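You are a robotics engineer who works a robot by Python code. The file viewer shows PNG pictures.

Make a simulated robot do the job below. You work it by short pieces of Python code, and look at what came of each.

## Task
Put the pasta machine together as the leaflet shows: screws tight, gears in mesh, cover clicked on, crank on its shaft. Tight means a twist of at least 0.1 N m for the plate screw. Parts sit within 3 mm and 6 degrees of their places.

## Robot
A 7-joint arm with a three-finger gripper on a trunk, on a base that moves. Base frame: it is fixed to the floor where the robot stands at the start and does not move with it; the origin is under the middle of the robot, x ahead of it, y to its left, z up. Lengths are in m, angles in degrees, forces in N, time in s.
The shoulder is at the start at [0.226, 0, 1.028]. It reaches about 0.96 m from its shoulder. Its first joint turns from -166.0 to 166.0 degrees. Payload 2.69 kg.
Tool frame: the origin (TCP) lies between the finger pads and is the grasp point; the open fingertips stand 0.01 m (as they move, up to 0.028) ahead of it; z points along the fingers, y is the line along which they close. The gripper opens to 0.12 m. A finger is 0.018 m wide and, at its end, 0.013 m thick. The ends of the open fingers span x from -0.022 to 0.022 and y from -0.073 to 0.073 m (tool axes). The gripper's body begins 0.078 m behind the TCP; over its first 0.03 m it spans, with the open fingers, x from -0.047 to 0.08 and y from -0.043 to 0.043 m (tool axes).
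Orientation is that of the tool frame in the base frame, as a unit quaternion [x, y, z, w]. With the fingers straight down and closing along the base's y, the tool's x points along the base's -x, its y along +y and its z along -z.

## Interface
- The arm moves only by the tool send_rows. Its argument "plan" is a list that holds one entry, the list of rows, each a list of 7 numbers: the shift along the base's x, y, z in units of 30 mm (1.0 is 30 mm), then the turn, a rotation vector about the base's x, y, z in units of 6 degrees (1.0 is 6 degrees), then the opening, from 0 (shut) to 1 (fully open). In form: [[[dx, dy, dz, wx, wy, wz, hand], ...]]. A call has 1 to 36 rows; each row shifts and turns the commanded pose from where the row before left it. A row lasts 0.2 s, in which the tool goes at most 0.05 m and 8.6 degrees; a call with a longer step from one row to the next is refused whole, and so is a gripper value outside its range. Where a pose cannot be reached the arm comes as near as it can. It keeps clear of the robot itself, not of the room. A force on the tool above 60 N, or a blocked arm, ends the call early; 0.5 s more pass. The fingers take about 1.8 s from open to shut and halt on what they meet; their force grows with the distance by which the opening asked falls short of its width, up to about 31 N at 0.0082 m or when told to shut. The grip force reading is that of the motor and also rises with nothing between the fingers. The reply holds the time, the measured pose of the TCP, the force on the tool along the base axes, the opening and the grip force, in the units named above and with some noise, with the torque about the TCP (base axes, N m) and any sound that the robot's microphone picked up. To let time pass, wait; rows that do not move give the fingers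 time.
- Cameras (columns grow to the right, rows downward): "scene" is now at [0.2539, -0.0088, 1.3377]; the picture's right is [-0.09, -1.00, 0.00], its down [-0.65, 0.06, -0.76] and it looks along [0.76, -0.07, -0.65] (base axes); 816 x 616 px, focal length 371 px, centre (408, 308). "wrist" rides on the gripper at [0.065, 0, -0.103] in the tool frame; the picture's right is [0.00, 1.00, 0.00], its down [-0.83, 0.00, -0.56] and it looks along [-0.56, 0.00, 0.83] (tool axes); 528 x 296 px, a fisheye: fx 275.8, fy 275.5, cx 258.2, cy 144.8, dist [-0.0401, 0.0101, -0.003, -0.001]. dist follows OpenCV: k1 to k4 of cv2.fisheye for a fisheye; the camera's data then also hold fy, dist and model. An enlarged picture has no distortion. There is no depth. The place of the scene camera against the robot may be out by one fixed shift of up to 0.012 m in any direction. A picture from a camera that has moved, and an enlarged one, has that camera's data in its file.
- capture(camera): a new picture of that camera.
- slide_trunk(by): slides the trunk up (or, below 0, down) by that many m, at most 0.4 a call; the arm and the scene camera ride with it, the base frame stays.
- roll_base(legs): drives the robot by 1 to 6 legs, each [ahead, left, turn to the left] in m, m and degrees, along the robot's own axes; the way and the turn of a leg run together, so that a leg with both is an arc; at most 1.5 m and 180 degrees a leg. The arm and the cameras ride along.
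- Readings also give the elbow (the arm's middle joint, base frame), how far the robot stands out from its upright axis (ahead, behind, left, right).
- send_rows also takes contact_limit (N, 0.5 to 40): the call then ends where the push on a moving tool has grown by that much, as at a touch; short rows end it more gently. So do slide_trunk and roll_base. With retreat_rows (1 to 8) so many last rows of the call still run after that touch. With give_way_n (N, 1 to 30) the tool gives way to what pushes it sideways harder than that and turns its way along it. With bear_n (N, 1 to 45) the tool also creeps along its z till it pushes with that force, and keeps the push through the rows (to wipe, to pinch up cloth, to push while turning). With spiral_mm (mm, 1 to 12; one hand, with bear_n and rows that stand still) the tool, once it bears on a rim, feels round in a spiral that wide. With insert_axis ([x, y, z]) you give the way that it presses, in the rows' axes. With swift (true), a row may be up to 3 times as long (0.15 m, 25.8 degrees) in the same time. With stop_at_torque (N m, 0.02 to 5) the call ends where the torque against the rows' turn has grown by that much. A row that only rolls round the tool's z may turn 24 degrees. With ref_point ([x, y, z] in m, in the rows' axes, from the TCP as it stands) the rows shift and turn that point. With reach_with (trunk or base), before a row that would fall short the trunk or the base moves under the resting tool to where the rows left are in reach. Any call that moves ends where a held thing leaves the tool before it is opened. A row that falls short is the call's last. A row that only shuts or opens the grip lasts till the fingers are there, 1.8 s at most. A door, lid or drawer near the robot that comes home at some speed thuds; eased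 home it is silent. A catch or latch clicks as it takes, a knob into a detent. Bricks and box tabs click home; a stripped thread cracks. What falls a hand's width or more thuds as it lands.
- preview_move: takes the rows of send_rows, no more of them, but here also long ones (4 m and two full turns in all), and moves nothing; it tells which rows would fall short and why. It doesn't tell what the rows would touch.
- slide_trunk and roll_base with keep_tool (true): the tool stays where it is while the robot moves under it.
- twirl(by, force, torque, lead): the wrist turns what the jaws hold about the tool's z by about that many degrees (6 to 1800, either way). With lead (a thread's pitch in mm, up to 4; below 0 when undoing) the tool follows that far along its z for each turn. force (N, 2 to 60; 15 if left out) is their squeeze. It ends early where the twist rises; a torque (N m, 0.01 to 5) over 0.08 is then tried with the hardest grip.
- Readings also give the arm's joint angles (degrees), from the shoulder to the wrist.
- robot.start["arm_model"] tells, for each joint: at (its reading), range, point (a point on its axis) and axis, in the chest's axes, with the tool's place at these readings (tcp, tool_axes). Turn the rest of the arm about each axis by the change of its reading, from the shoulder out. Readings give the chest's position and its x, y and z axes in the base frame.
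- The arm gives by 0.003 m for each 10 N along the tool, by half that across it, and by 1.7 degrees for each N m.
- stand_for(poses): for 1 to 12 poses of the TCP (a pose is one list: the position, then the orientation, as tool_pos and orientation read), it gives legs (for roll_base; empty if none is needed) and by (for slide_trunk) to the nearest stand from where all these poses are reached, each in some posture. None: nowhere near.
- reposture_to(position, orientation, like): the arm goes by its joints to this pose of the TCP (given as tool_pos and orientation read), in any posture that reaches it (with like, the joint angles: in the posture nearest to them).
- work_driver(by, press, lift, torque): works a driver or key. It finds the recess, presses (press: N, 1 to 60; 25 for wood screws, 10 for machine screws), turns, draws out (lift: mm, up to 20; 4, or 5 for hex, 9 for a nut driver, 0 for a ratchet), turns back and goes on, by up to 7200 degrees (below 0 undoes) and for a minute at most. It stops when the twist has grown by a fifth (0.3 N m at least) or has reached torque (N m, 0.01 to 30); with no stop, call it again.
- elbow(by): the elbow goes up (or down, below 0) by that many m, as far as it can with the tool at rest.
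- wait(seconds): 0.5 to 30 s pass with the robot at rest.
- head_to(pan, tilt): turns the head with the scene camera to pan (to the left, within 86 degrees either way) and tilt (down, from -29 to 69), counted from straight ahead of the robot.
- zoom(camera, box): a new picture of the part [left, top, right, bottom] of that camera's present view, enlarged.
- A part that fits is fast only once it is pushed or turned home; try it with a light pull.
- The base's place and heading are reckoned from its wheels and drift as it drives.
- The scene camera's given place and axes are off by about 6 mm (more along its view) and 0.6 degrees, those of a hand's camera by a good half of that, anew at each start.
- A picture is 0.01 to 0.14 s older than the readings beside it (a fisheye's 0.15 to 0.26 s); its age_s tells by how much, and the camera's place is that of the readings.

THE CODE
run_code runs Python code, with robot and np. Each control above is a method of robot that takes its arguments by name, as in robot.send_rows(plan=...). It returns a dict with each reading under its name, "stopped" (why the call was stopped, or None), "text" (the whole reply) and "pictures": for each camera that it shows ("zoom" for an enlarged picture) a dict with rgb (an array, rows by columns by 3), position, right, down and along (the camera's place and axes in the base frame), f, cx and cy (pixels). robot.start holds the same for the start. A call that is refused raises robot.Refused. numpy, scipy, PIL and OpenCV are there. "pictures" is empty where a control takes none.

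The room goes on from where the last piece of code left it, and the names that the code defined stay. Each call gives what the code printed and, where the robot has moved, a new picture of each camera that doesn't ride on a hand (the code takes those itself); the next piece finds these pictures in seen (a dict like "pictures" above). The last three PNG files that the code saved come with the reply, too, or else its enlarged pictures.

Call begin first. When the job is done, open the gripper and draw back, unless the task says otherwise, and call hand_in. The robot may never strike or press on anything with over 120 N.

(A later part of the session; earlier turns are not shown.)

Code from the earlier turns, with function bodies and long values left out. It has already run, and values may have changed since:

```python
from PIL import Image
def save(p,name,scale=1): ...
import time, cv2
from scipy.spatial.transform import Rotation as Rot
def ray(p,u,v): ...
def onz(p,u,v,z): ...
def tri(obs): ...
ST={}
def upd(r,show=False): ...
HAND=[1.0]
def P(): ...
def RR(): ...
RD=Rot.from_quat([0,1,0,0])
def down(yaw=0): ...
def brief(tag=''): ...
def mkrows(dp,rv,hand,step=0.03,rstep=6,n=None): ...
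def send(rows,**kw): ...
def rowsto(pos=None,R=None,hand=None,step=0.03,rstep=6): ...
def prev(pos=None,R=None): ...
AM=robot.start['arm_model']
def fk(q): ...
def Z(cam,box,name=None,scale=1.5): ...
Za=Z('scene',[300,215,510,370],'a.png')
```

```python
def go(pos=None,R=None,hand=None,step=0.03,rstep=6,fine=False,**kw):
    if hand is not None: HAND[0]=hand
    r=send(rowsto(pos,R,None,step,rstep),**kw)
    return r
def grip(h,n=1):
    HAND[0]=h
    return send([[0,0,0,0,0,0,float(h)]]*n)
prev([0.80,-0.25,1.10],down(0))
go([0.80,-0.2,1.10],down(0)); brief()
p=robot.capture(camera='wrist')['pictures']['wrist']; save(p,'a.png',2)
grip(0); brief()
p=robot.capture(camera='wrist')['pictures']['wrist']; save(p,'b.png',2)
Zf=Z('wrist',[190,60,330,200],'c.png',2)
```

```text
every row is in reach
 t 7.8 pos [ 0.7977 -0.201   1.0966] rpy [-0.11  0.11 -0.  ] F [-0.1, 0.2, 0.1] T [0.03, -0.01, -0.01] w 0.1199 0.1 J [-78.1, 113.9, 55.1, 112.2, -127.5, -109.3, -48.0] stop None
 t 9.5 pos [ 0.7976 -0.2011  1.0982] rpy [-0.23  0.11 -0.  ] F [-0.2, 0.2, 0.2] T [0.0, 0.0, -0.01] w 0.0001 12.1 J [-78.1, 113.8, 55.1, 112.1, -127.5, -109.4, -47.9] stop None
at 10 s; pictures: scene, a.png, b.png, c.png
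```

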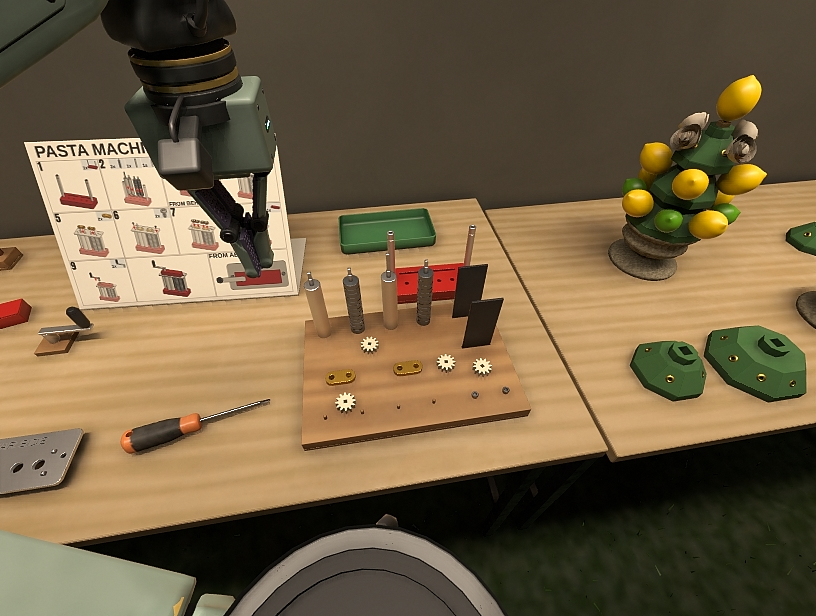

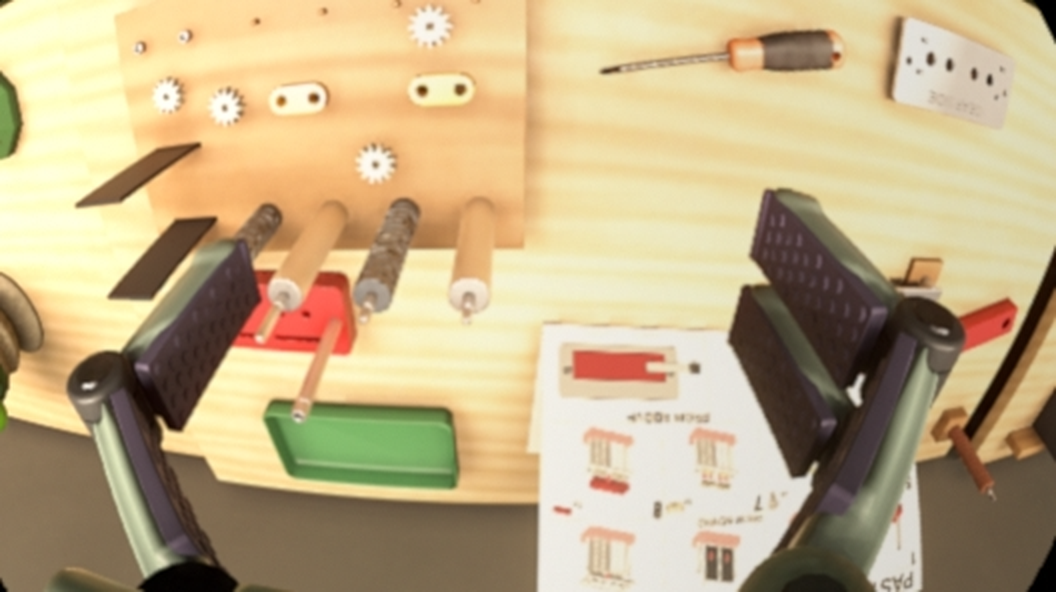

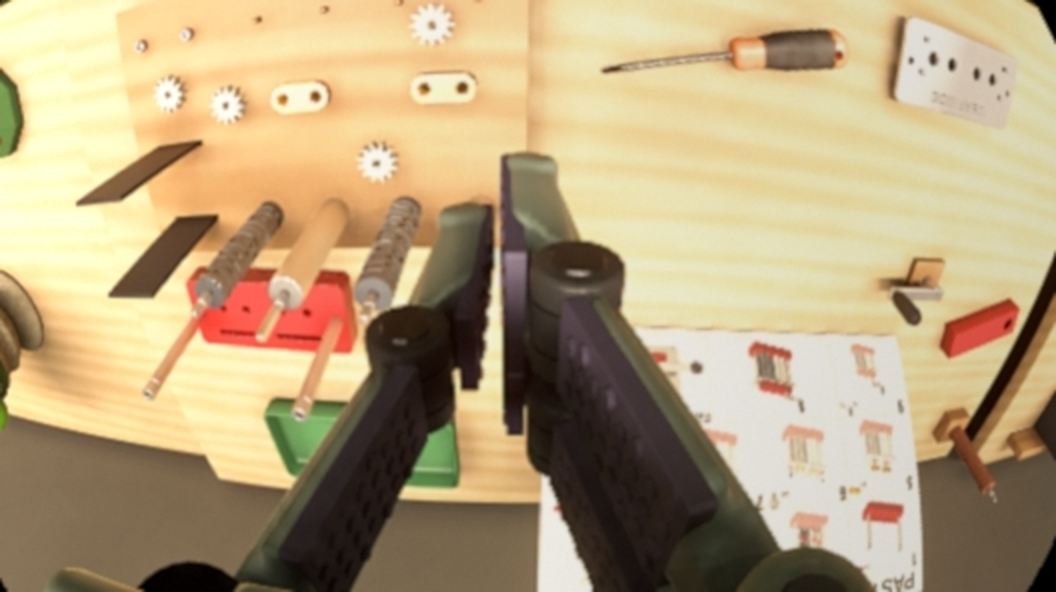

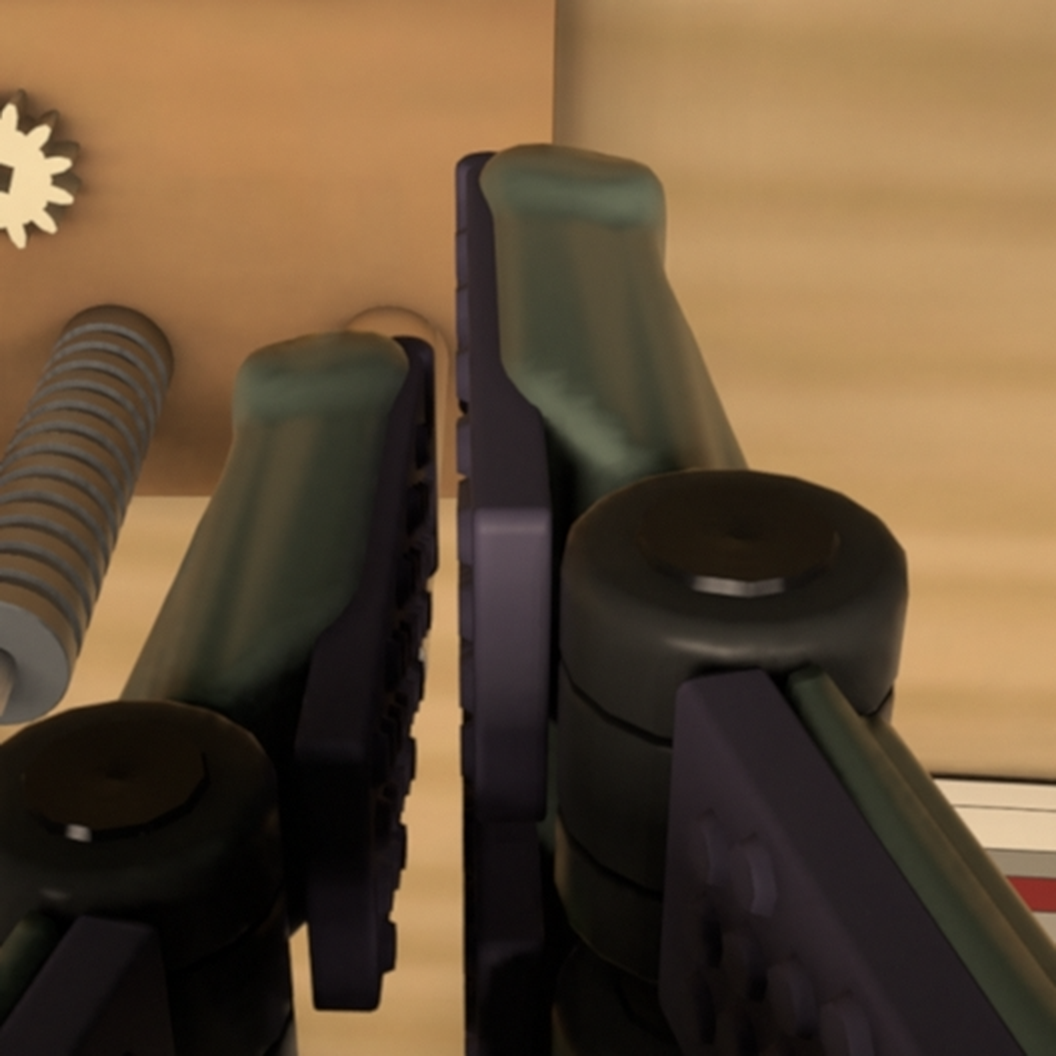

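```python
for i in range(4):
    upd(robot.wait(seconds=0.5)); brief('w')
for i in range(3):
    grip(0); brief('z')
for i in range(4):
    send([[0.001/0.03,0,0,0,0,0,0]]); brief('+1')
for i in range(4):
    send([[-0.001/0.03,0,0,0,0,0,0]]); brief('-1')
for i in range(3):
    p=robot.capture(camera='wrist')['pictures']['wrist']; print(p['position'],p['right'],p['along'])
print(ST['text'])
```

```text
w t 10.0 pos [ 0.7976 -0.2011  1.0982] rpy [-0.23  0.11 -0.  ] F [0.4, 0.5, 0.9] T [-0.03, 0.02, 0.01] w 0.0001 19.5 J [-78.1, 113.8, 55.1, 112.1, -127.5, -109.4, -47.9] stop None
w t 10.5 pos [ 0.7976 -0.2011  1.0982] rpy [-0.23  0.11 -0.  ] F [0.7, 0.1, 0.2] T [0.0, -0.02, 0.02] w 0.0001 19.3 J [-78.1, 113.8, 55.1, 112.1, -127.5, -109.4, -47.9] stop None
w t 11.0 pos [ 0.7976 -0.2011  1.0982] rpy [-0.23  0.11 -0.  ] F [-0.4, 0.1, 0.0] T [0.03, 0.0, 0.02] w 0.0001 19.7 J [-78.1, 113.8, 55.1, 112.1, -127.5, -109.4, -47.9] stop None
w t 11.6 pos [ 0.7976 -0.2011  1.0982] rpy [-0.23  0.11 -0.  ] F [0.5, 0.4, 0.8] T [0.01, -0.01, 0.0] w 0.0001 19.6 J [-78.1, 113.8, 55.1, 112.1, -127.5, -109.4, -47.9] stop None
z t 11.8 pos [ 0.7976 -0.2011  1.0982] rpy [-0.23  0.11 -0.  ] F [0.5, -0.4, 0.1] T [0.02, 0.0, 0.06] w 0.0001 19.9 J [-78.1, 113.8, 55.1, 112.1, -127.5, -109.4, -47.9] stop None
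z t 12.1 pos [ 0.7976 -0.2011  1.0982] rpy [-0.23  0.11 -0.  ] F [-0.7, -0.4, -1.1] T [0.03, 0.01, 0.0] w 0.0001 19.6 J [-78.1, 113.8, 55.1, 112.1, -127.5, -109.4, -47.9] stop None
z t 12.4 pos [ 0.7976 -0.2011  1.0982] rpy [-0.23  0.11 -0.  ] F [0.4, -0.1, 0.0] T [0.0, 0.0, -0.01] w 0.0001 19.2 J [-78.1, 113.8, 55.1, 112.1, -127.5, -109.4, -47.9] stop None
+1 t 13.0 pos [ 0.7997 -0.1994  1.0974] rpy [-0.23  0.11 -0.  ] F [0.3, 0.2, -0.3] T [0.01, 0.02, -0.02] w 0.0001 18.9 J [-78.0, 113.8, 55.2, 112.0, -127.4, -109.4, -47.9] stop None
+1 t 13.5 pos [ 0.8009 -0.201   1.0983] rpy [-0.23  0.11 -0.  ] F [0.3, -0.6, 0.2] T [0.01, -0.02, -0.03] w 0.0001 19.6 J [-77.8, 113.9, 55.3, 111.7, -127.4, -109.5, -47.9] stop None
+1 t 14.0 pos [ 0.801  -0.1996  1.0984] rpy [-0.11  0.11 -0.  ] F [-0.3, 0.1, 0.6] T [-0.01, -0.03, 0.02] w 0.0001 19.5 J [-77.7, 113.9, 55.4, 111.5, -127.2, -109.5, -47.7] stop None
+1 t 14.5 pos [ 0.8016 -0.1995  1.0991] rpy [-0.11  0.11 -0.  ] F [-0.1, 0.0, -0.7] T [0.02, 0.02, 0.02] w 0.0001 19.8 J [-77.5, 113.9, 55.5, 111.3, -127.1, -109.5, -47.7] stop None
-1 t 14.8 pos [ 0.8016 -0.1994  1.0992] rpy [-0.11  0.11 -0.  ] F [0.1, 0.0, -0.3] T [0.02, 0.02, -0.01] w 0.0001 19.2 J [-77.5, 113.9, 55.5, 111.3, -127.1, -109.5, -47.7] stop None
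-1 t 15.3 pos [ 0.8005 -0.1995  1.099 ] rpy [-0.11  0.11 -0.  ] F [-0.2, -0.4, -0.4] T [0.02, -0.01, 0.01] w 0.0001 19.6 J [-77.8, 113.9, 55.2, 111.5, -127.3, -109.7, -47.7] stop None
-1 t 15.8 pos [ 0.7991 -0.2003  1.0986] rpy [-0.11  0.11 -0.  ] F [0.2, -0.9, 0.4] T [-0.02, 0.02, -0.01] w 0.0001 19.5 J [-77.9, 113.9, 55.0, 111.7, -127.5, -109.6, -47.9] stop None
-1 t 16.3 pos [ 0.7974 -0.1994  1.098 ] rpy [-0.23  0.11 -0.  ] F [-0.1, -0.3, -0.3] T [0.03, 0.03, 0.0] w 0.0001 19.4 J [-78.0, 113.9, 54.9, 111.8, -127.5, -109.7, -48.0] stop None
[ 0.7323 -0.2006  1.2019] [-0.0047  1.     -0.003 ] [ 0.555   0.0001 -0.8319]
[ 0.7323 -0.2006  1.2019] [-0.0047  1.     -0.003 ] [ 0.555   0.0001 -0.8319]
[ 0.7323 -0.2006  1.2019] [-0.0047  1.     -0.003 ] [ 0.555   0.0001 -0.8319]
time_s: 16.3
tool_pos: [0.7974, -0.1994, 1.098]
orientation: [0.0, 1.0, -0.002, -0.001]
force: [-0.1, -0.3, -0.3]
torque: [0.03, 0.03, 0.0]
grip_width: 0.0001
finger_force: 19.4
joint angles: [-78.0, 113.9, 54.9, 111.8, -127.5, -109.7, -48.0]
elbow: [0.5562, 0.0279, 1.1957]
joints allow a turn about the tool's z of: [220.0, 0.0]
trunk travel left (down, up): [-0.605, 0.008]
robot x, y, heading: [0.2384, -0.2815, 0.2]
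stands out: [0.614, 0.306, 0.382, 0.306]
chest position: [0.361, -0.2803, 1.0291]
chest axes: [[1.0, 0.0053, 0.0], [-0.0053, 1.0, 0.0], [0.0, 0.0, 1.0]]
head pan, tilt: [-10.0, 48.0]
at 16 s; pictures: scene
```

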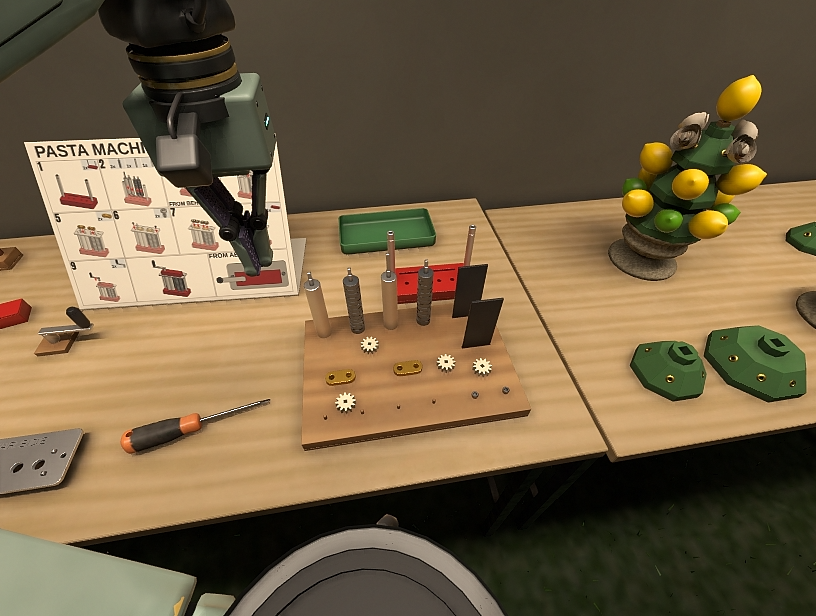

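```python
class C: pass
CMD=C(); CMD.p=np.array([0.7982,-0.1999,1.0984]); CMD.R=down(0)
LOG=[]
def resync():
    CMD.p=P().copy(); CMD.R=RR()
def send(rows,**kw):
    r=None
    for i in range(0,len(rows),36):
        ch=rows[i:i+36]
        r=upd(robot.send_rows(plan=[ch],**kw))
        if r.get('stopped') or any(k in kw for k in('bear_n','give_way_n','ref_point')):
            resync()
            if r.get('stopped'): print('STOPPED:',r['stopped']); break
        else:
            for w in ch:
                CMD.p=CMD.p+np.array(w[:3])*0.03; CMD.R=Rot.from_rotvec(np.array(w[3:6])*6,degrees=True)*CMD.R
        ex=[l for l in r['text'].split('\n') if not any(l.startswith(k) for k in KEYS)]
        if ex: print('  NOTE:',ex)
    LOG.append((CMD.p.copy(),P(),ST['joint angles']))
    return r
KEYS=['time_s','tool_pos','orientation','force','torque','grip_width','finger_force','joint angles','elbow','joints allow','trunk travel','robot x','stands out','chest','head pan']
def rowsto(pos=None,R=None,hand=None,step=0.03,rstep=6):
    if hand is None: hand=HAND[0]
    dp=np.zeros(3) if pos is None else np.array(pos)-CMD.p
    rv=np.zeros(3) if R is None else (R*CMD.R.inv()).as_rotvec(degrees=True)
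    return mkrows(dp,rv,hand,step,rstep)
def brief(tag=''):
    e=(RR()*RD.inv()).as_euler('xyz',degrees=True)
    print(tag,'t',ST['time_s'],'pos',P(),'d_mm',((P()-CMD.p)*1000).round(1),'rpy',e.round(2),'F',ST['force'],'T',ST['torque'],'w',ST['grip_width'],ST['finger_force'],'J',ST['joint angles'],ST.get('stopped') or '')
def mosaic(cam='wrist',box=(100,10,420,290),tile=80,f=None):
    l,t,r_,b=box
    nx=int(np.ceil((r_-l)/tile)); ny=int(np.ceil((b-t)/tile))
    xs=np.linspace(l,r_-tile,nx) if nx>1 else [l]; ys=np.linspace(t,b-tile,ny) if ny>1 else [t]
    tiles=[]
    for y in ys:
        for x in xs:
            tiles.append(Z(cam,[x,y,x+tile,y+tile]))
    return tiles
t0=time.time()
go([0.90,-0.40,1.12],down(0),hand=1.0); brief()
T=mosaic(box=(140,10,380,290),tile=80)
print(time.time()-t0,[(round(t['f']),t['cx'],t['cy']) for t in T])
def stitch(T,f=None):
    if f is None: f=np.median([t['f'] for t in T])
    ex=[]
    for t in T:
        h,w=t['rgb'].shape[:2]; s=f/t['f']
        ex.append([(0-t['cx'])*s,(0-t['cy'])*s,(w-t['cx'])*s,(h-t['cy'])*s])
    ex=np.array(ex); x0,y0=np.floor(ex[:,:2].min(0)); x1,y1=np.ceil(ex[:,2:].max(0))
    W,H=int(x1-x0),int(y1-y0); acc=np.zeros((H,W,3),np.float32); ws=np.zeros((H,W),np.float32)
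    for t in T:
        h,w=t['rgb'].shape[:2]; s=f/t['f']
        # continuous coords: pixel i covers [i,i+1]
        M=np.array([[s,0,(0.5-t['cx'])*s-x0-0.5],[0,s,(0.5-t['cy'])*s-y0-0.5]])
        wx=np.minimum(np.arange(w)+.5,w-np.arange(w)-.5); wy=np.minimum(np.arange(h)+.5,h-np.arange(h)-.5)
        wt=(np.minimum.outer(wy,wx)**2).astype(np.float32)
        im=cv2.warpAffine(np.asarray(t['rgb']).astype(np.float32),M,(W,H),flags=cv2.INTER_CUBIC,borderMode=cv2.BORDER_REPLICATE)
        w2=cv2.warpAffine(wt,M,(W,H),flags=cv2.INTER_LINEAR)
        acc+=im*w2[...,None]; ws+=w2
    p={k:T[0][k] for k in('position','right','down','along')}
    p.update(f=float(f),cx=-x0,cy=-y0,rgb=np.clip(acc/np.maximum(ws,1e-6)[...,None],0,255).astype('uint8'),cmd=(CMD.p.copy(),CMD.R),meas=(P(),RR()),J=ST['joint angles'])
    return p
M1=stitch(T); print(M1['rgb'].shape); save(M1,'a.png',0.7)
```

```text
t 18.4 pos [ 0.8996 -0.4022  1.1208] d_mm [-0.4 -2.2  0.8] rpy [-0.11  0.11 -0.  ] F [-0.4, 0.6, -0.4] T [-0.01, -0.03, 0.02] w 0.1196 0.0 J [-38.1, 120.6, 68.4, 89.6, -122.4, -108.7, -62.6] 
19.442152738571167 [(1384, 716.3, 809.0), (1543, 252.2, 839.2), (1373, -207.0, 807.5), (1584, 748.6, 442.9), (1764, 251.7, 450.8), (1570, -240.5, 442.1), (1566, 746.0, 20.4), (1747, 251.4, 9.2), (1550, -237.4, 21.3), (1326, 704.3, -323.4), (1492, 252.9, -360.9), (1313, -194.1, -320.2)]
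(1909, 1673, 3)
at 18 s; pictures: scene, a.png
```

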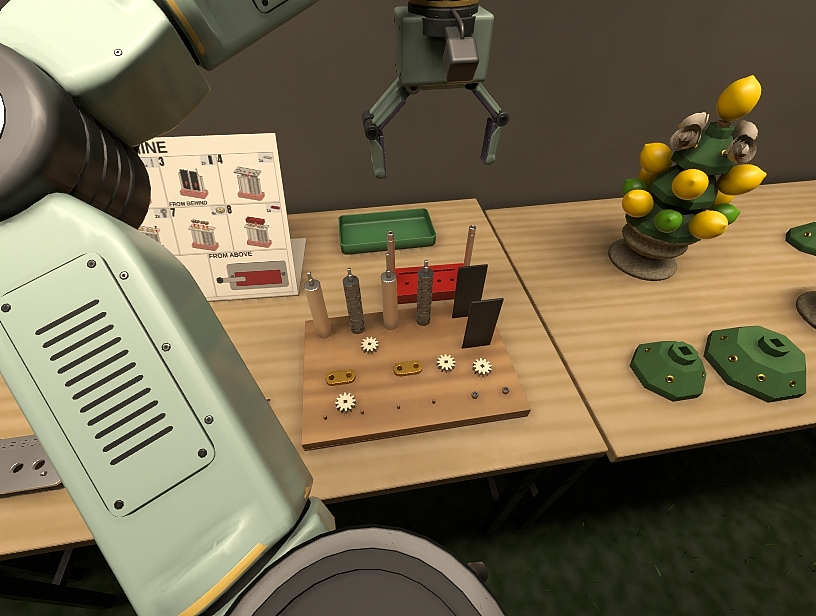

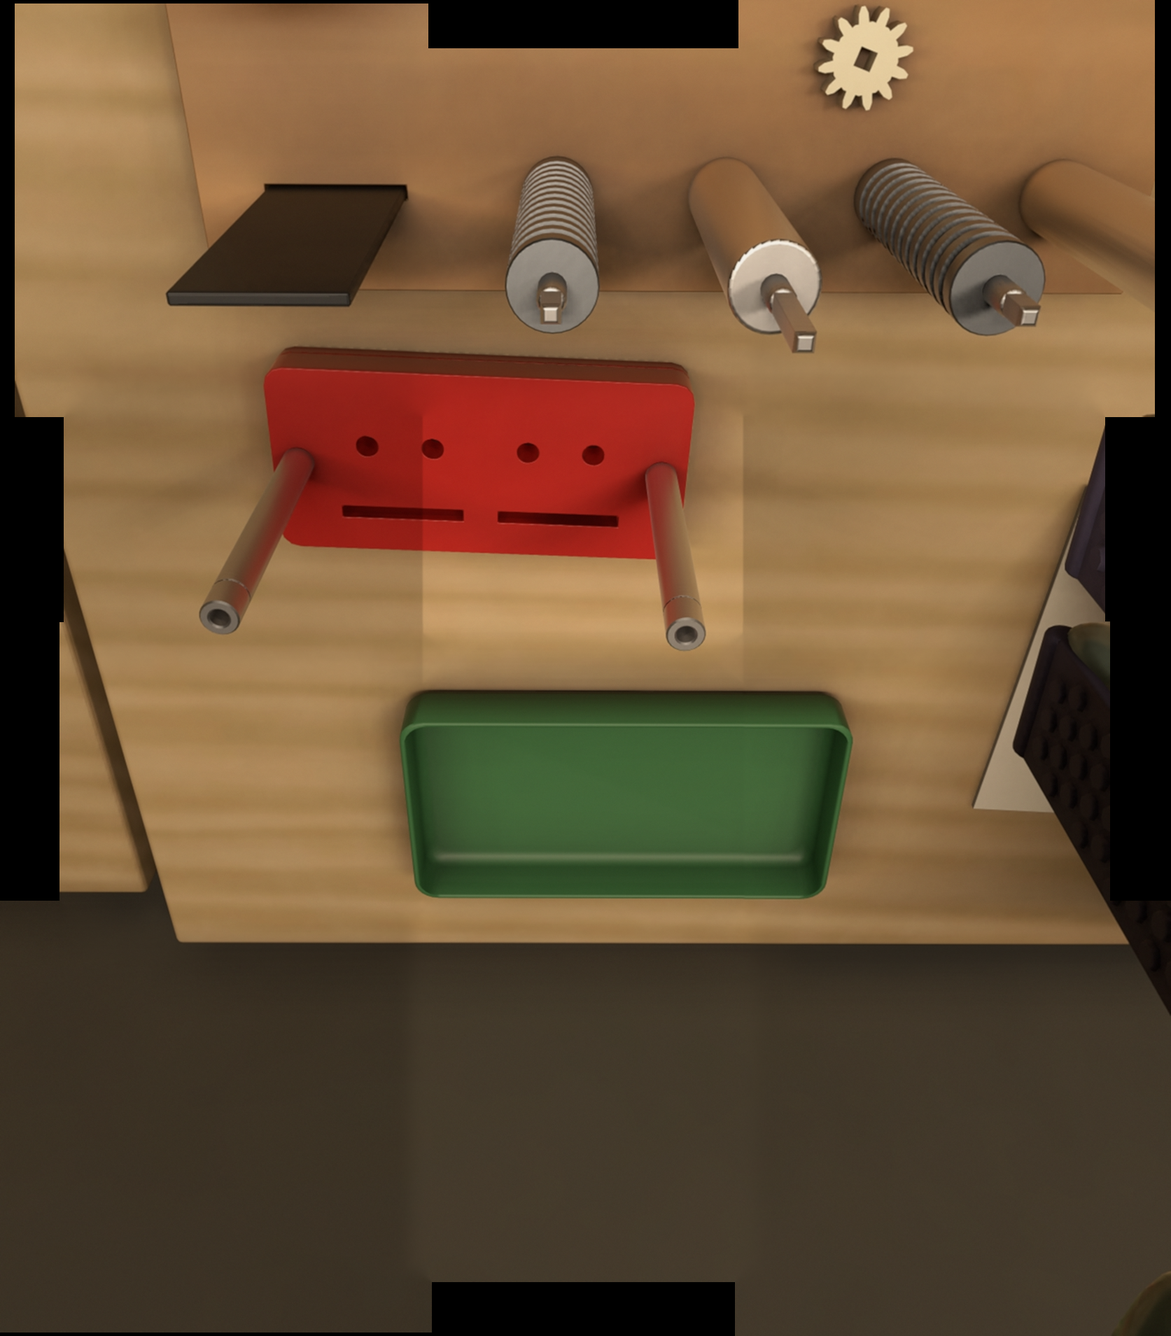

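```python
def camT(p): 
    return np.array(p['position']),np.array([p['right'],p['down'],p['along']]).T
o,Rc=camT(M1); pm,Rm=M1['meas']
print(Rm.inv().apply(o-pm),(Rm.inv().as_matrix()@Rc))
HE=C(); HE.t=np.array([0.065,0,-0.103]); 
a=np.radians(33.8); HE.R=Rot.from_matrix(np.array([[0,1,0],[-np.cos(a),0,-np.sin(a)],[-np.sin(a),0,np.cos(a)]]).T)
Kw=np.array([[275.8,0,258.2],[0,275.5,144.8],[0,0,1.]]); Dw=np.array([-0.0401,0.0101,-0.003,-0.001])
def wpix(X,pos=None,R=None):
    if pos is None: pos,R=CMD.p,CMD.R
    X=np.atleast_2d(X); Xc=HE.R.inv().apply(R.inv().apply(X-pos)-HE.t)
    return cv2.fisheye.projectPoints(Xc.reshape(-1,1,3).astype(float),np.zeros(3),np.zeros(3),Kw,Dw)[0].reshape(-1,2)
def wview(X,margin=8,tile=80):
    uv=wpix(X); l,t=uv.min(0)-margin; r_,b=uv.max(0)+margin
    if r_-l<tile: c=(l+r_)/2; l,r_=c-tile/2,c+tile/2
    if b-t<tile: c=(t+b)/2; t,b=c-tile/2,c+tile/2
    l=max(l,0);t=max(t,0);r_=min(r_,528);b=min(b,296)
    if r_-l<tile: l,r_=(0,tile) if l==0 else (528-tile,528)
    if b-t<tile: t,b=(0,tile) if t==0 else (296-tile,296)
    return stitch(mosaic('wrist',(l,t,r_+1e-6 if False else r_,b),tile+1e-6 if False else tile))
for (u,v) in [(367,446),(593,455),(219,616),(686,633)]:
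    print(onz(M1,u/.7,v/.7,0.825),onz(M1,u/.7,v/.7,0.93))
print(tri([(M1,367/.7,446/.7),(Za,887/1.5,384/1.5)]),tri([(M1,593/.7,455/.7),(Za,623/1.5,406/1.5)]))
print(tri([(M1,219/.7,616/.7),(Za,1007/1.5,78/1.5)]),tri([(M1,686/.7,633/.7),(Za,528/1.5,112/1.5)]))
print(tri([(M1,805/.7,343/.7),(Za,511/1.5,233/1.5)]))
```

```text
[ 0.0655 -0.0005 -0.1047] [[ 0.0045 -0.8299 -0.558 ]
 [ 1.      0.0032  0.0033]
 [-0.001  -0.558   0.8299]]
[ 1.0113 -0.4852  0.825 ] [ 0.9649 -0.4635  0.93  ]
[ 1.0148 -0.3951  0.825 ] [ 0.9675 -0.397   0.93  ]
[ 1.0922 -0.5585  0.825 ] [ 1.0246 -0.5176  0.93  ]
[ 1.1001 -0.3526  0.825 ] [ 1.0304 -0.3657  0.93  ]
(array([ 1.0344, -0.491 ,  0.7748]), [np.float64(4.55), np.float64(4.55)]) (array([ 1.0384, -0.3914,  0.7751]), [np.float64(2.88), np.float64(2.88)])
(array([ 1.0433, -0.5232,  0.9012]), [np.float64(5.4), np.float64(5.4)]) (array([ 1.0507, -0.3609,  0.9005]), [np.float64(1.17), np.float64(1.17)])
(array([ 0.9263, -0.3419,  0.9543]), [np.float64(2.01), np.float64(2.01)])
at 18 s; pictures: none, as the robot has not moved
```

```python
BP=np.array([[1.0,-0.53,0.82],[1.0,-0.36,0.82],[1.04,-0.53,0.82],[1.04,-0.36,0.82],[1.025,-0.52,0.93],[1.03,-0.365,0.93]])
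VW=[M1]
print(M1['position'],M1['cmd'][0])
for i,(pos,yaw) in enumerate([([1.03,-0.44,1.07],0),([1.02,-0.42,1.07],-90),([1.0,-0.46,1.08],-45)]):
    r=robot.preview_move(plan=[rowsto(pos,down(yaw))]); print(r['text'])
    if 'every row' not in r['text']: break
    go(pos,down(yaw)); brief()
    m=wview(BP,tile=90); VW.append(m); print(m['position'],m['rgb'].shape)
    save(m,'abc'[i]+'.png',1)
```

```text
[ 0.8343 -0.4025  1.2256] [ 0.9  -0.4   1.12]
every row is in reach
 t 19.9 pos [ 1.0298 -0.4398  1.0716] d_mm [-0.2  0.2  1.6] rpy [-0.23  0.11 -0.  ] F [-0.1, -0.1, 0.8] T [-0.02, -0.04, 0.05] w 0.1196 0.1 J [-18.8, 115.5, 82.6, 62.4, -110.4, -107.6, -48.2] 
[ 0.9644 -0.4388  1.1747] (534, 1036, 3)
every row is in reach
 t 23.2 pos [ 1.0193 -0.4206  1.0701] d_mm [-0.7 -0.6  0.1] rpy [  0.24  -0.24 -90.16] F [0.1, -0.7, 0.6] T [0.0, -0.01, -0.01] w 0.1196 0.0 J [-22.1, 110.8, 74.1, 67.4, -104.4, -111.5, 39.5] 
[ 1.0185 -0.3564  1.1729] (914, 570, 3)
every row is in reach
 t 25.2 pos [ 1.0003 -0.4592  1.0811] d_mm [0.3 0.8 1.1] rpy [  0.17   0.19 -44.92] F [0.2, 0.2, 0.0] T [-0.02, 0.01, 0.03] w 0.1196 0.0 J [-19.0, 114.2, 77.5, 68.3, -109.0, -109.7, -10.0] 
[ 0.9534 -0.4168  1.1828] (711, 884, 3)
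at 25 s; pictures: scene, a.png, b.png, c.png
```

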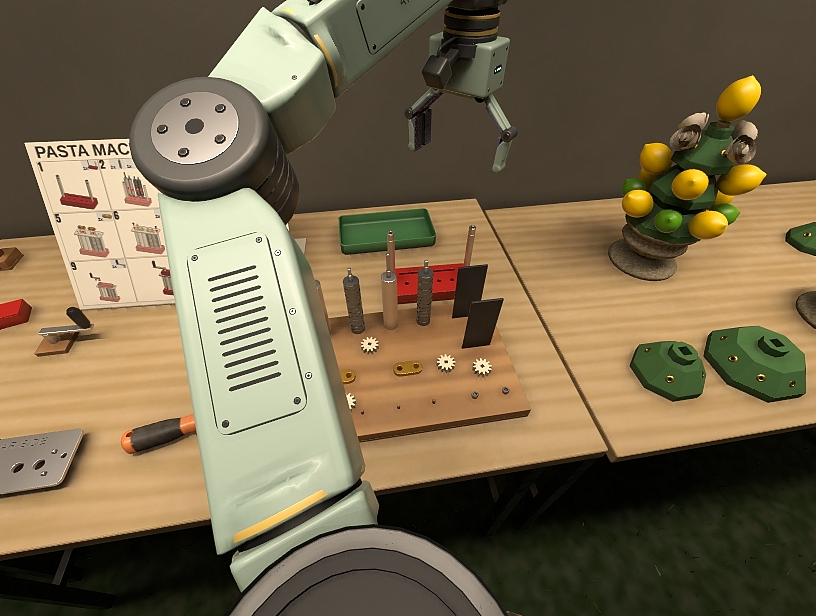

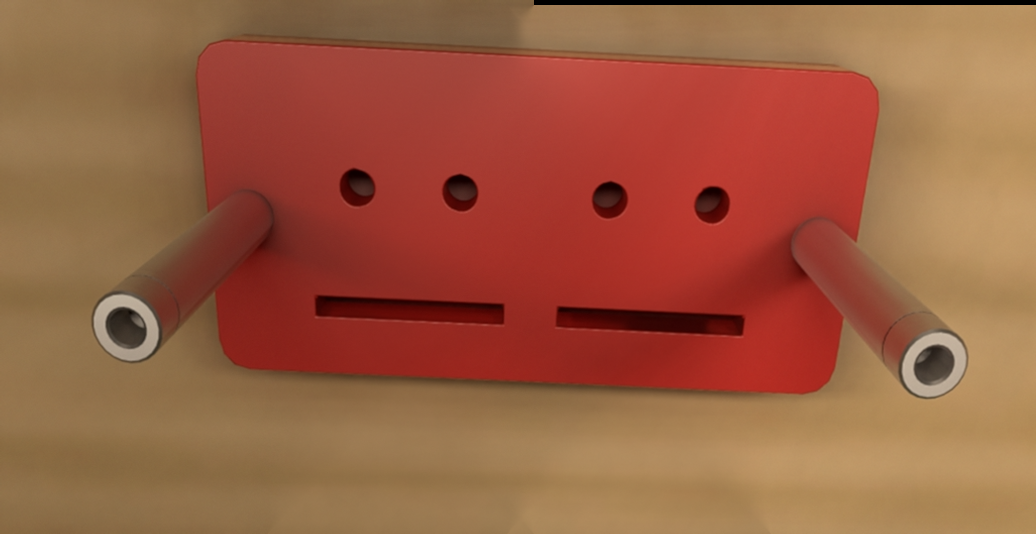

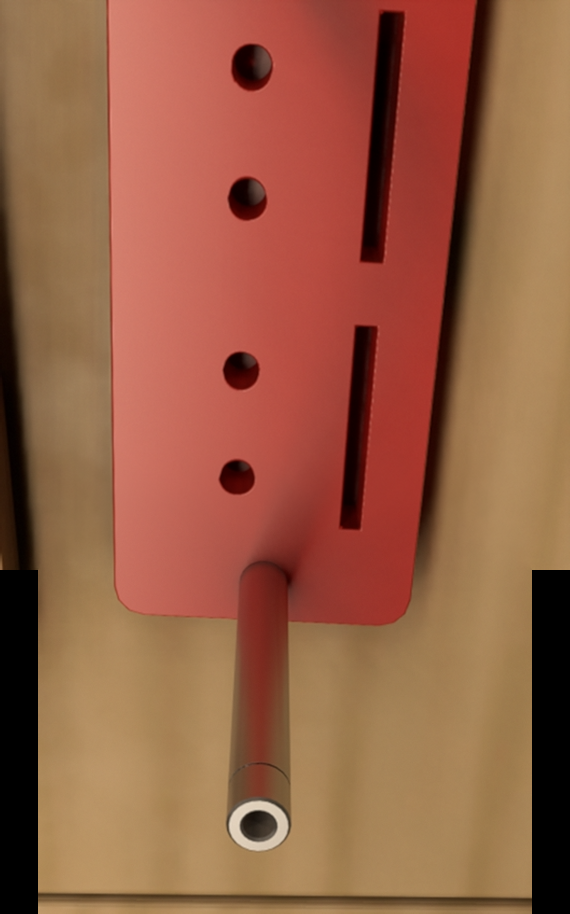

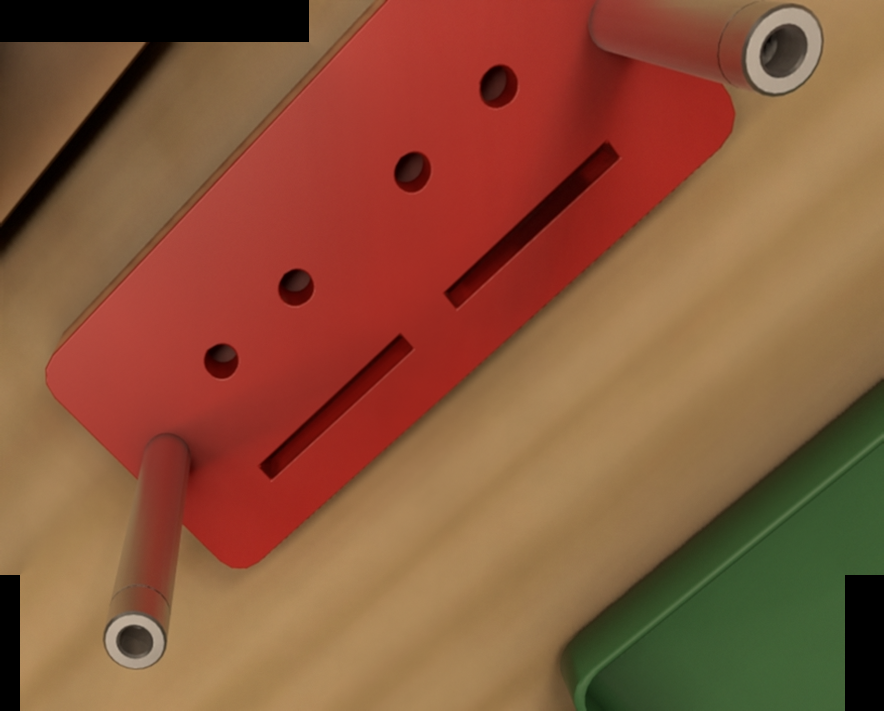

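```python
from scipy.optimize import least_squares
from scipy.ndimage import map_coordinates, gaussian_filter
def proj(p,X):
    o,Rc=camT(p); Xc=(np.atleast_2d(X)-o)@Rc
    return np.c_[p['cx']+p['f']*Xc[:,0]/Xc[:,2],p['cy']+p['f']*Xc[:,1]/Xc[:,2]]
def sm(p):
    if '_g' not in p: p['_g']=np.stack([gaussian_filter(np.asarray(p['rgb'])[...,c].astype(float),0.8) for c in range(3)],-1)
    return p['_g']
def edges(p,uv,nrm,w=5,sign=0):
    g=sm(p); s=np.arange(-w-1,w+1.01,0.5)
    pts=uv[:,None,:]+s[None,:,None]*nrm[:,None,:]
    v=np.stack([map_coordinates(g[...,c],[pts[...,1]-.5,pts[...,0]-.5],order=1,mode='nearest') for c in range(3)],-1)
    d=v[:,2:]-v[:,:-2]; m=np.linalg.norm(d,axis=2)
    if sign: m=np.maximum(0,sign*d.sum(2))/1.7
    k=np.clip(m.argmax(1),1,m.shape[1]-2); i=np.arange(len(k))
    a,b,c=m[i,k-1],m[i,k],m[i,k+1]; off=np.clip(0.5*(a-c)/np.minimum(a-2*b+c,-1e-6),-1,1)
    return uv+(s[1:-1][k]+off*0.5)[:,None]*nrm,b
def circ(c,r,n=48,a0=0,a1=360):
    t=np.radians(np.linspace(a0,a1,n,endpoint=False)); return np.array(c)+r*np.c_[np.cos(t),np.sin(t),0*t]
def fitcirc(p,c,r,w=5,fixr=False,sign=0,a0=0,a1=360,it=3):
    c=np.array(c,float)
    for k in range(it):
        uv=proj(p,circ(c,r,64,a0,a1)); n=proj(p,circ(c,r*1.01,64,a0,a1))-uv; n/=np.linalg.norm(n,axis=1)[:,None]
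        e,s=edges(p,uv,n,w if k==0 else max(2,w/2),sign)
        X=np.array([onz(p,*q,c[2]) for q in e]); wt=np.minimum(s/(np.median(s)+1e-6),1)
        f=lambda x:wt*(np.linalg.norm(X[:,:2]-x[:2],axis=1)-(r if fixr else x[2]))*1000
        so=least_squares(f,np.r_[c[:2],r],loss='cauchy',f_scale=0.1,x_scale=1e-3)
        c[:2]=so.x[:2]; r=r if fixr else so.x[2]
    return c,r,float(np.median(abs(so.fun)))
def draw(p,curves,name,scale=1,crop=None,pts=None):
    im=np.asarray(p['rgb']).astype('uint8'); ox=oy=0
    if crop is not None:
        ox,oy=max(0,int(crop[0])),max(0,int(crop[1])); im=im[oy:int(crop[3]),ox:int(crop[2])]
    im=cv2.resize(im,None,fx=scale,fy=scale,interpolation=cv2.INTER_CUBIC)
    for cu in curves:
        for q in proj(p,cu): cv2.circle(im,(int(((q[0]-ox)*scale-.5)*16),int(((q[1]-oy)*scale-.5)*16)),12,(0,255,255),-1,cv2.LINE_AA,4)
    if name: Image.fromarray(im).save(name)
    return im
cl=[{'H4':(367/.7,446/.7),'H3':(432/.7,449/.7),'H2':(527/.7,452/.7),'H1':(593/.7,455/.7),'PR':(219/.7,616/.7),'PL':(686/.7,633/.7)},
{'H4':(357,187),'H3':(460,192),'H2':(610,199),'H1':(712,205),'PR':(126,326),'PL':(934,362)},
{'H1':(252,67),'H2':(247,198),'H3':(241,371),'H4':(237,476),'PR':(259,825)},
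{'H1':(499,86),'H2':(412,172),'H3':(296,287),'H4':(221,361),'PL':(783,50),'PR':(135,641)}]
L={}
for k in cl[0]:
    L[k],res=tri([(v,*c[k]) for v,c in zip(VW,cl) if k in c]); print(k,L[k],[float(x) for x in res])
go([1.03,-0.45,1.06],down(90)); brief()
m=wview(np.array(list(L.values())),margin=14,tile=90); VW.append(m); print(m['position']); draw(m,[circ(L[k],0.004) for k in L],'a.png')
Zg=Z('scene',[400,0,560,200],'b.png')
```

```text
H4 [ 1.0108 -0.4834  0.8239] [2.11, 5.18, 6.55, 3.08]
H3 [ 1.0119 -0.4575  0.8239] [2.13, 5.12, 6.12, 3.23]
H2 [ 1.0135 -0.4198  0.8227] [2.07, 5.13, 5.84, 3.77]
H1 [ 1.0146 -0.3937  0.8226] [1.76, 5.29, 5.37, 4.12]
PR [ 1.0173 -0.5115  0.9396] [2.29, 4.41, 5.98, 2.09]
PL [ 1.0233 -0.3676  0.9403] [0.65, 3.69, 3.94]
 t 30.2 pos [ 1.0295 -0.4516  1.0604] d_mm [-0.5 -1.6  0.4] rpy [ 0.16 -0.16 90.16] F [0.2, 0.3, 0.1] T [-0.03, 0.01, -0.03] w 0.1196 0.0 J [-17.9, 118.8, 90.2, 63.1, -116.2, -102.7, -137.9] 
[ 1.0293 -0.516   1.1622]
at 30 s; pictures: scene, a.png, b.png
```

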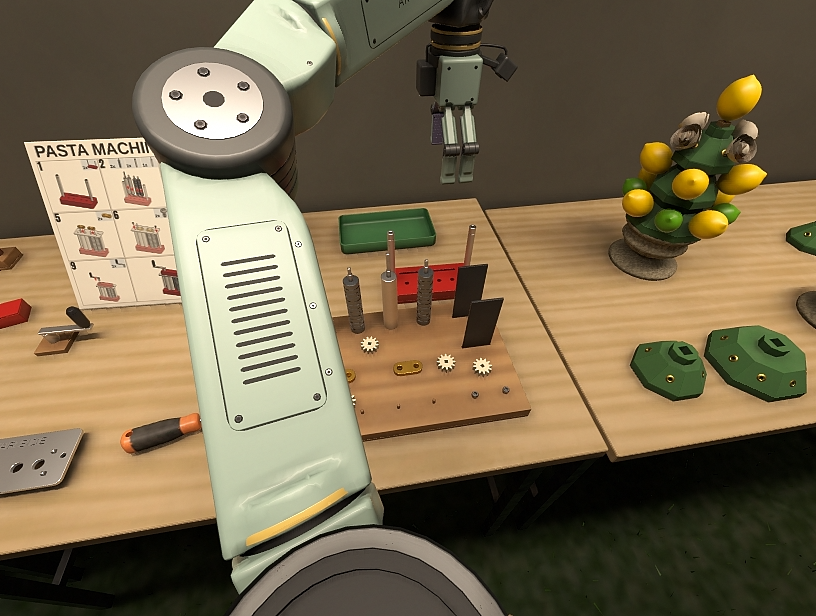

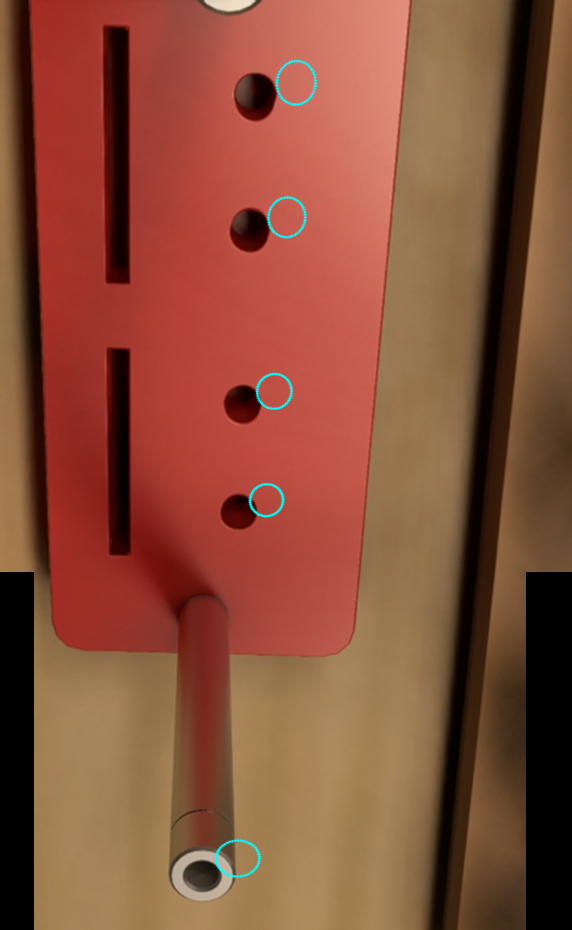

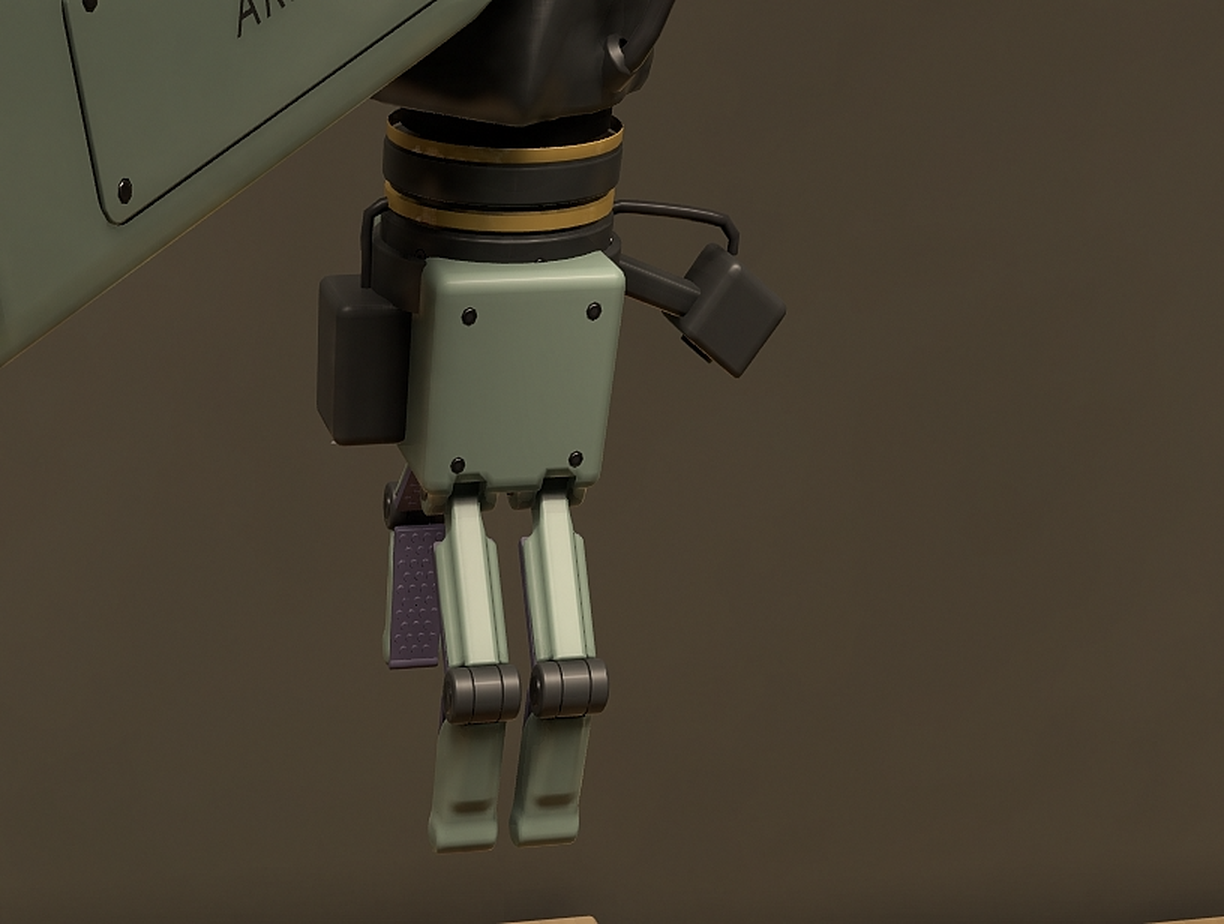

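```python
cl.append({'H4':(255,97),'H3':(250,230),'H2':(242,404),'H1':(238,512),'PL':(202,875)})
LP=np.array(list(L.values()))
def tilt(yaw,rx=0,ry=0): return down(yaw)*Rot.from_euler('xy',[rx,ry],degrees=True)
poses=[([1.03,-0.44,1.05],tilt(0,0,20)),([0.93,-0.44,1.06],tilt(0,0,-15)),([1.0,-0.36,1.06],tilt(0,20,0)),([1.0,-0.52,1.06],tilt(0,-20,0))]
for pos,R in poses:
    print(R.apply([0,0,1]),wpix(LP,np.array(pos),R).round().tolist())
    r=robot.preview_move(plan=[rowsto(pos,R)]); print(r['text'])
```

```text
[-0.342   0.     -0.9397] [[224.0, 84.0], [244.0, 85.0], [274.0, 86.0], [295.0, 87.0], [175.0, 96.0], [342.0, 103.0]]
every row is in reach
[ 0.2588  0.     -0.9659] [[225.0, 46.0], [245.0, 47.0], [274.0, 47.0], [294.0, 48.0], [187.0, 108.0], [330.0, 113.0]]
every row is in reach
[ 0.     -0.342  -0.9397] [[232.0, 39.0], [250.0, 41.0], [278.0, 44.0], [298.0, 47.0], [162.0, 68.0], [298.0, 89.0]]
every row is in reach
[ 0.      0.342  -0.9397] [[221.0, 44.0], [241.0, 43.0], [268.0, 42.0], [286.0, 42.0], [219.0, 82.0], [355.0, 74.0]]
every row is in reach
at 30 s; pictures: scene
```

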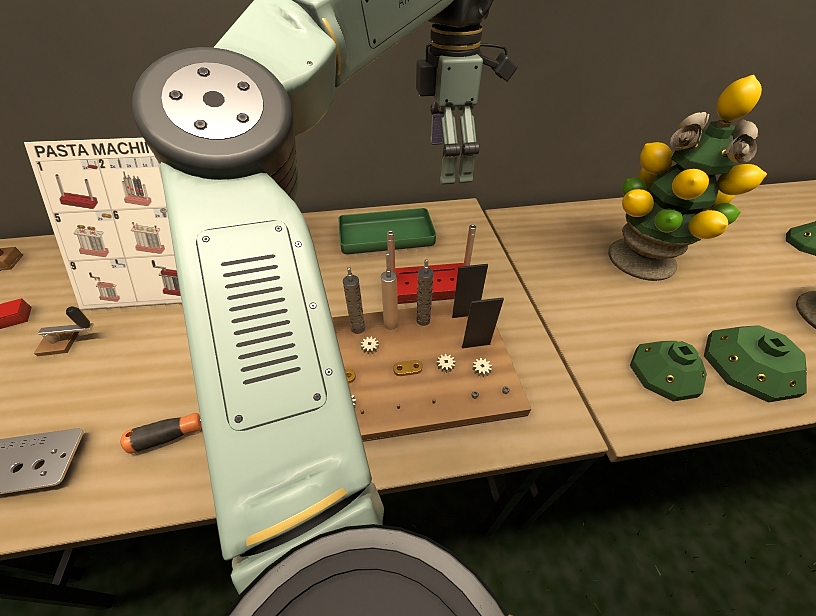

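```python
def sheet(ims,name,cols=2,w=700):
    ims=[cv2.resize(i,(w,int(i.shape[0]*w/i.shape[1])),interpolation=cv2.INTER_AREA) if w else i for i in ims]
    H=max(i.shape[0] for i in ims); W=max(i.shape[1] for i in ims); rows=int(np.ceil(len(ims)/cols))
    out=np.zeros((H*rows,W*cols,3),'uint8')
    for k,i in enumerate(ims): out[k//cols*H:k//cols*H+i.shape[0],k%cols*W:k%cols*W+i.shape[1]]=i
    Image.fromarray(out).save(name)
for pos,R in poses+[([1.03,-0.44,1.0],down(0))]:
    go(pos,R); brief()
    VW.append(wview(LP,margin=16,tile=90))
sheet([draw(m,[circ(L[k],0.004) for k in L],None) for m in VW[5:]],'a.png')
go([1.0,-0.44,1.08],down(0))
```

```text
t 34.0 pos [ 1.03   -0.4416  1.0513] d_mm [-0.  -1.6  1.3] rpy [-0.14 19.92 -0.14] F [0.3, -0.3, -0.1] T [-0.03, 0.03, 0.0] w 0.1196 0.0 J [1.8, 121.9, 133.5, 32.4, -150.6, -115.6, -27.0] 
 t 35.9 pos [ 0.9292 -0.4404  1.0608] d_mm [-0.8 -0.4  0.8] rpy [ -0.13 -15.4    0.13] F [-0.1, 0.1, -0.6] T [0.02, 0.03, -0.03] w 0.1196 0.1 J [-39.0, 122.4, 74.6, 102.4, -110.7, -90.4, -68.7] 
 t 37.4 pos [ 0.9979 -0.3616  1.0621] d_mm [-2.1 -1.6  2.1] rpy [-20.04   0.3   -0.29] F [-0.3, -0.7, -0.3] T [0.0, 0.03, 0.0] w 0.1196 0.0 J [-41.1, 104.5, 67.8, 80.5, -116.4, -99.4, -48.4] 
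 t 39.3 pos [ 1.0004 -0.5203  1.0606] d_mm [ 0.4 -0.3  0.6] rpy [19.92  0.04 -0.23] F [-0.3, 0.5, -0.3] T [0.03, -0.01, -0.02] w 0.1196 0.1 J [2.9, 120.2, 101.2, 53.0, -108.2, -115.7, -51.1] 
 t 40.6 pos [ 1.0293 -0.4416  1.0002] d_mm [-0.7 -1.6  0.2] rpy [ 0.23 -0.11 -0.11] F [0.3, 0.2, 0.6] T [-0.01, -0.02, 0.01] w 0.1196 0.0 J [-22.0, 113.1, 88.7, 71.5, -111.6, -98.3, -51.0]
at 42 s; pictures: scene, a.png
```

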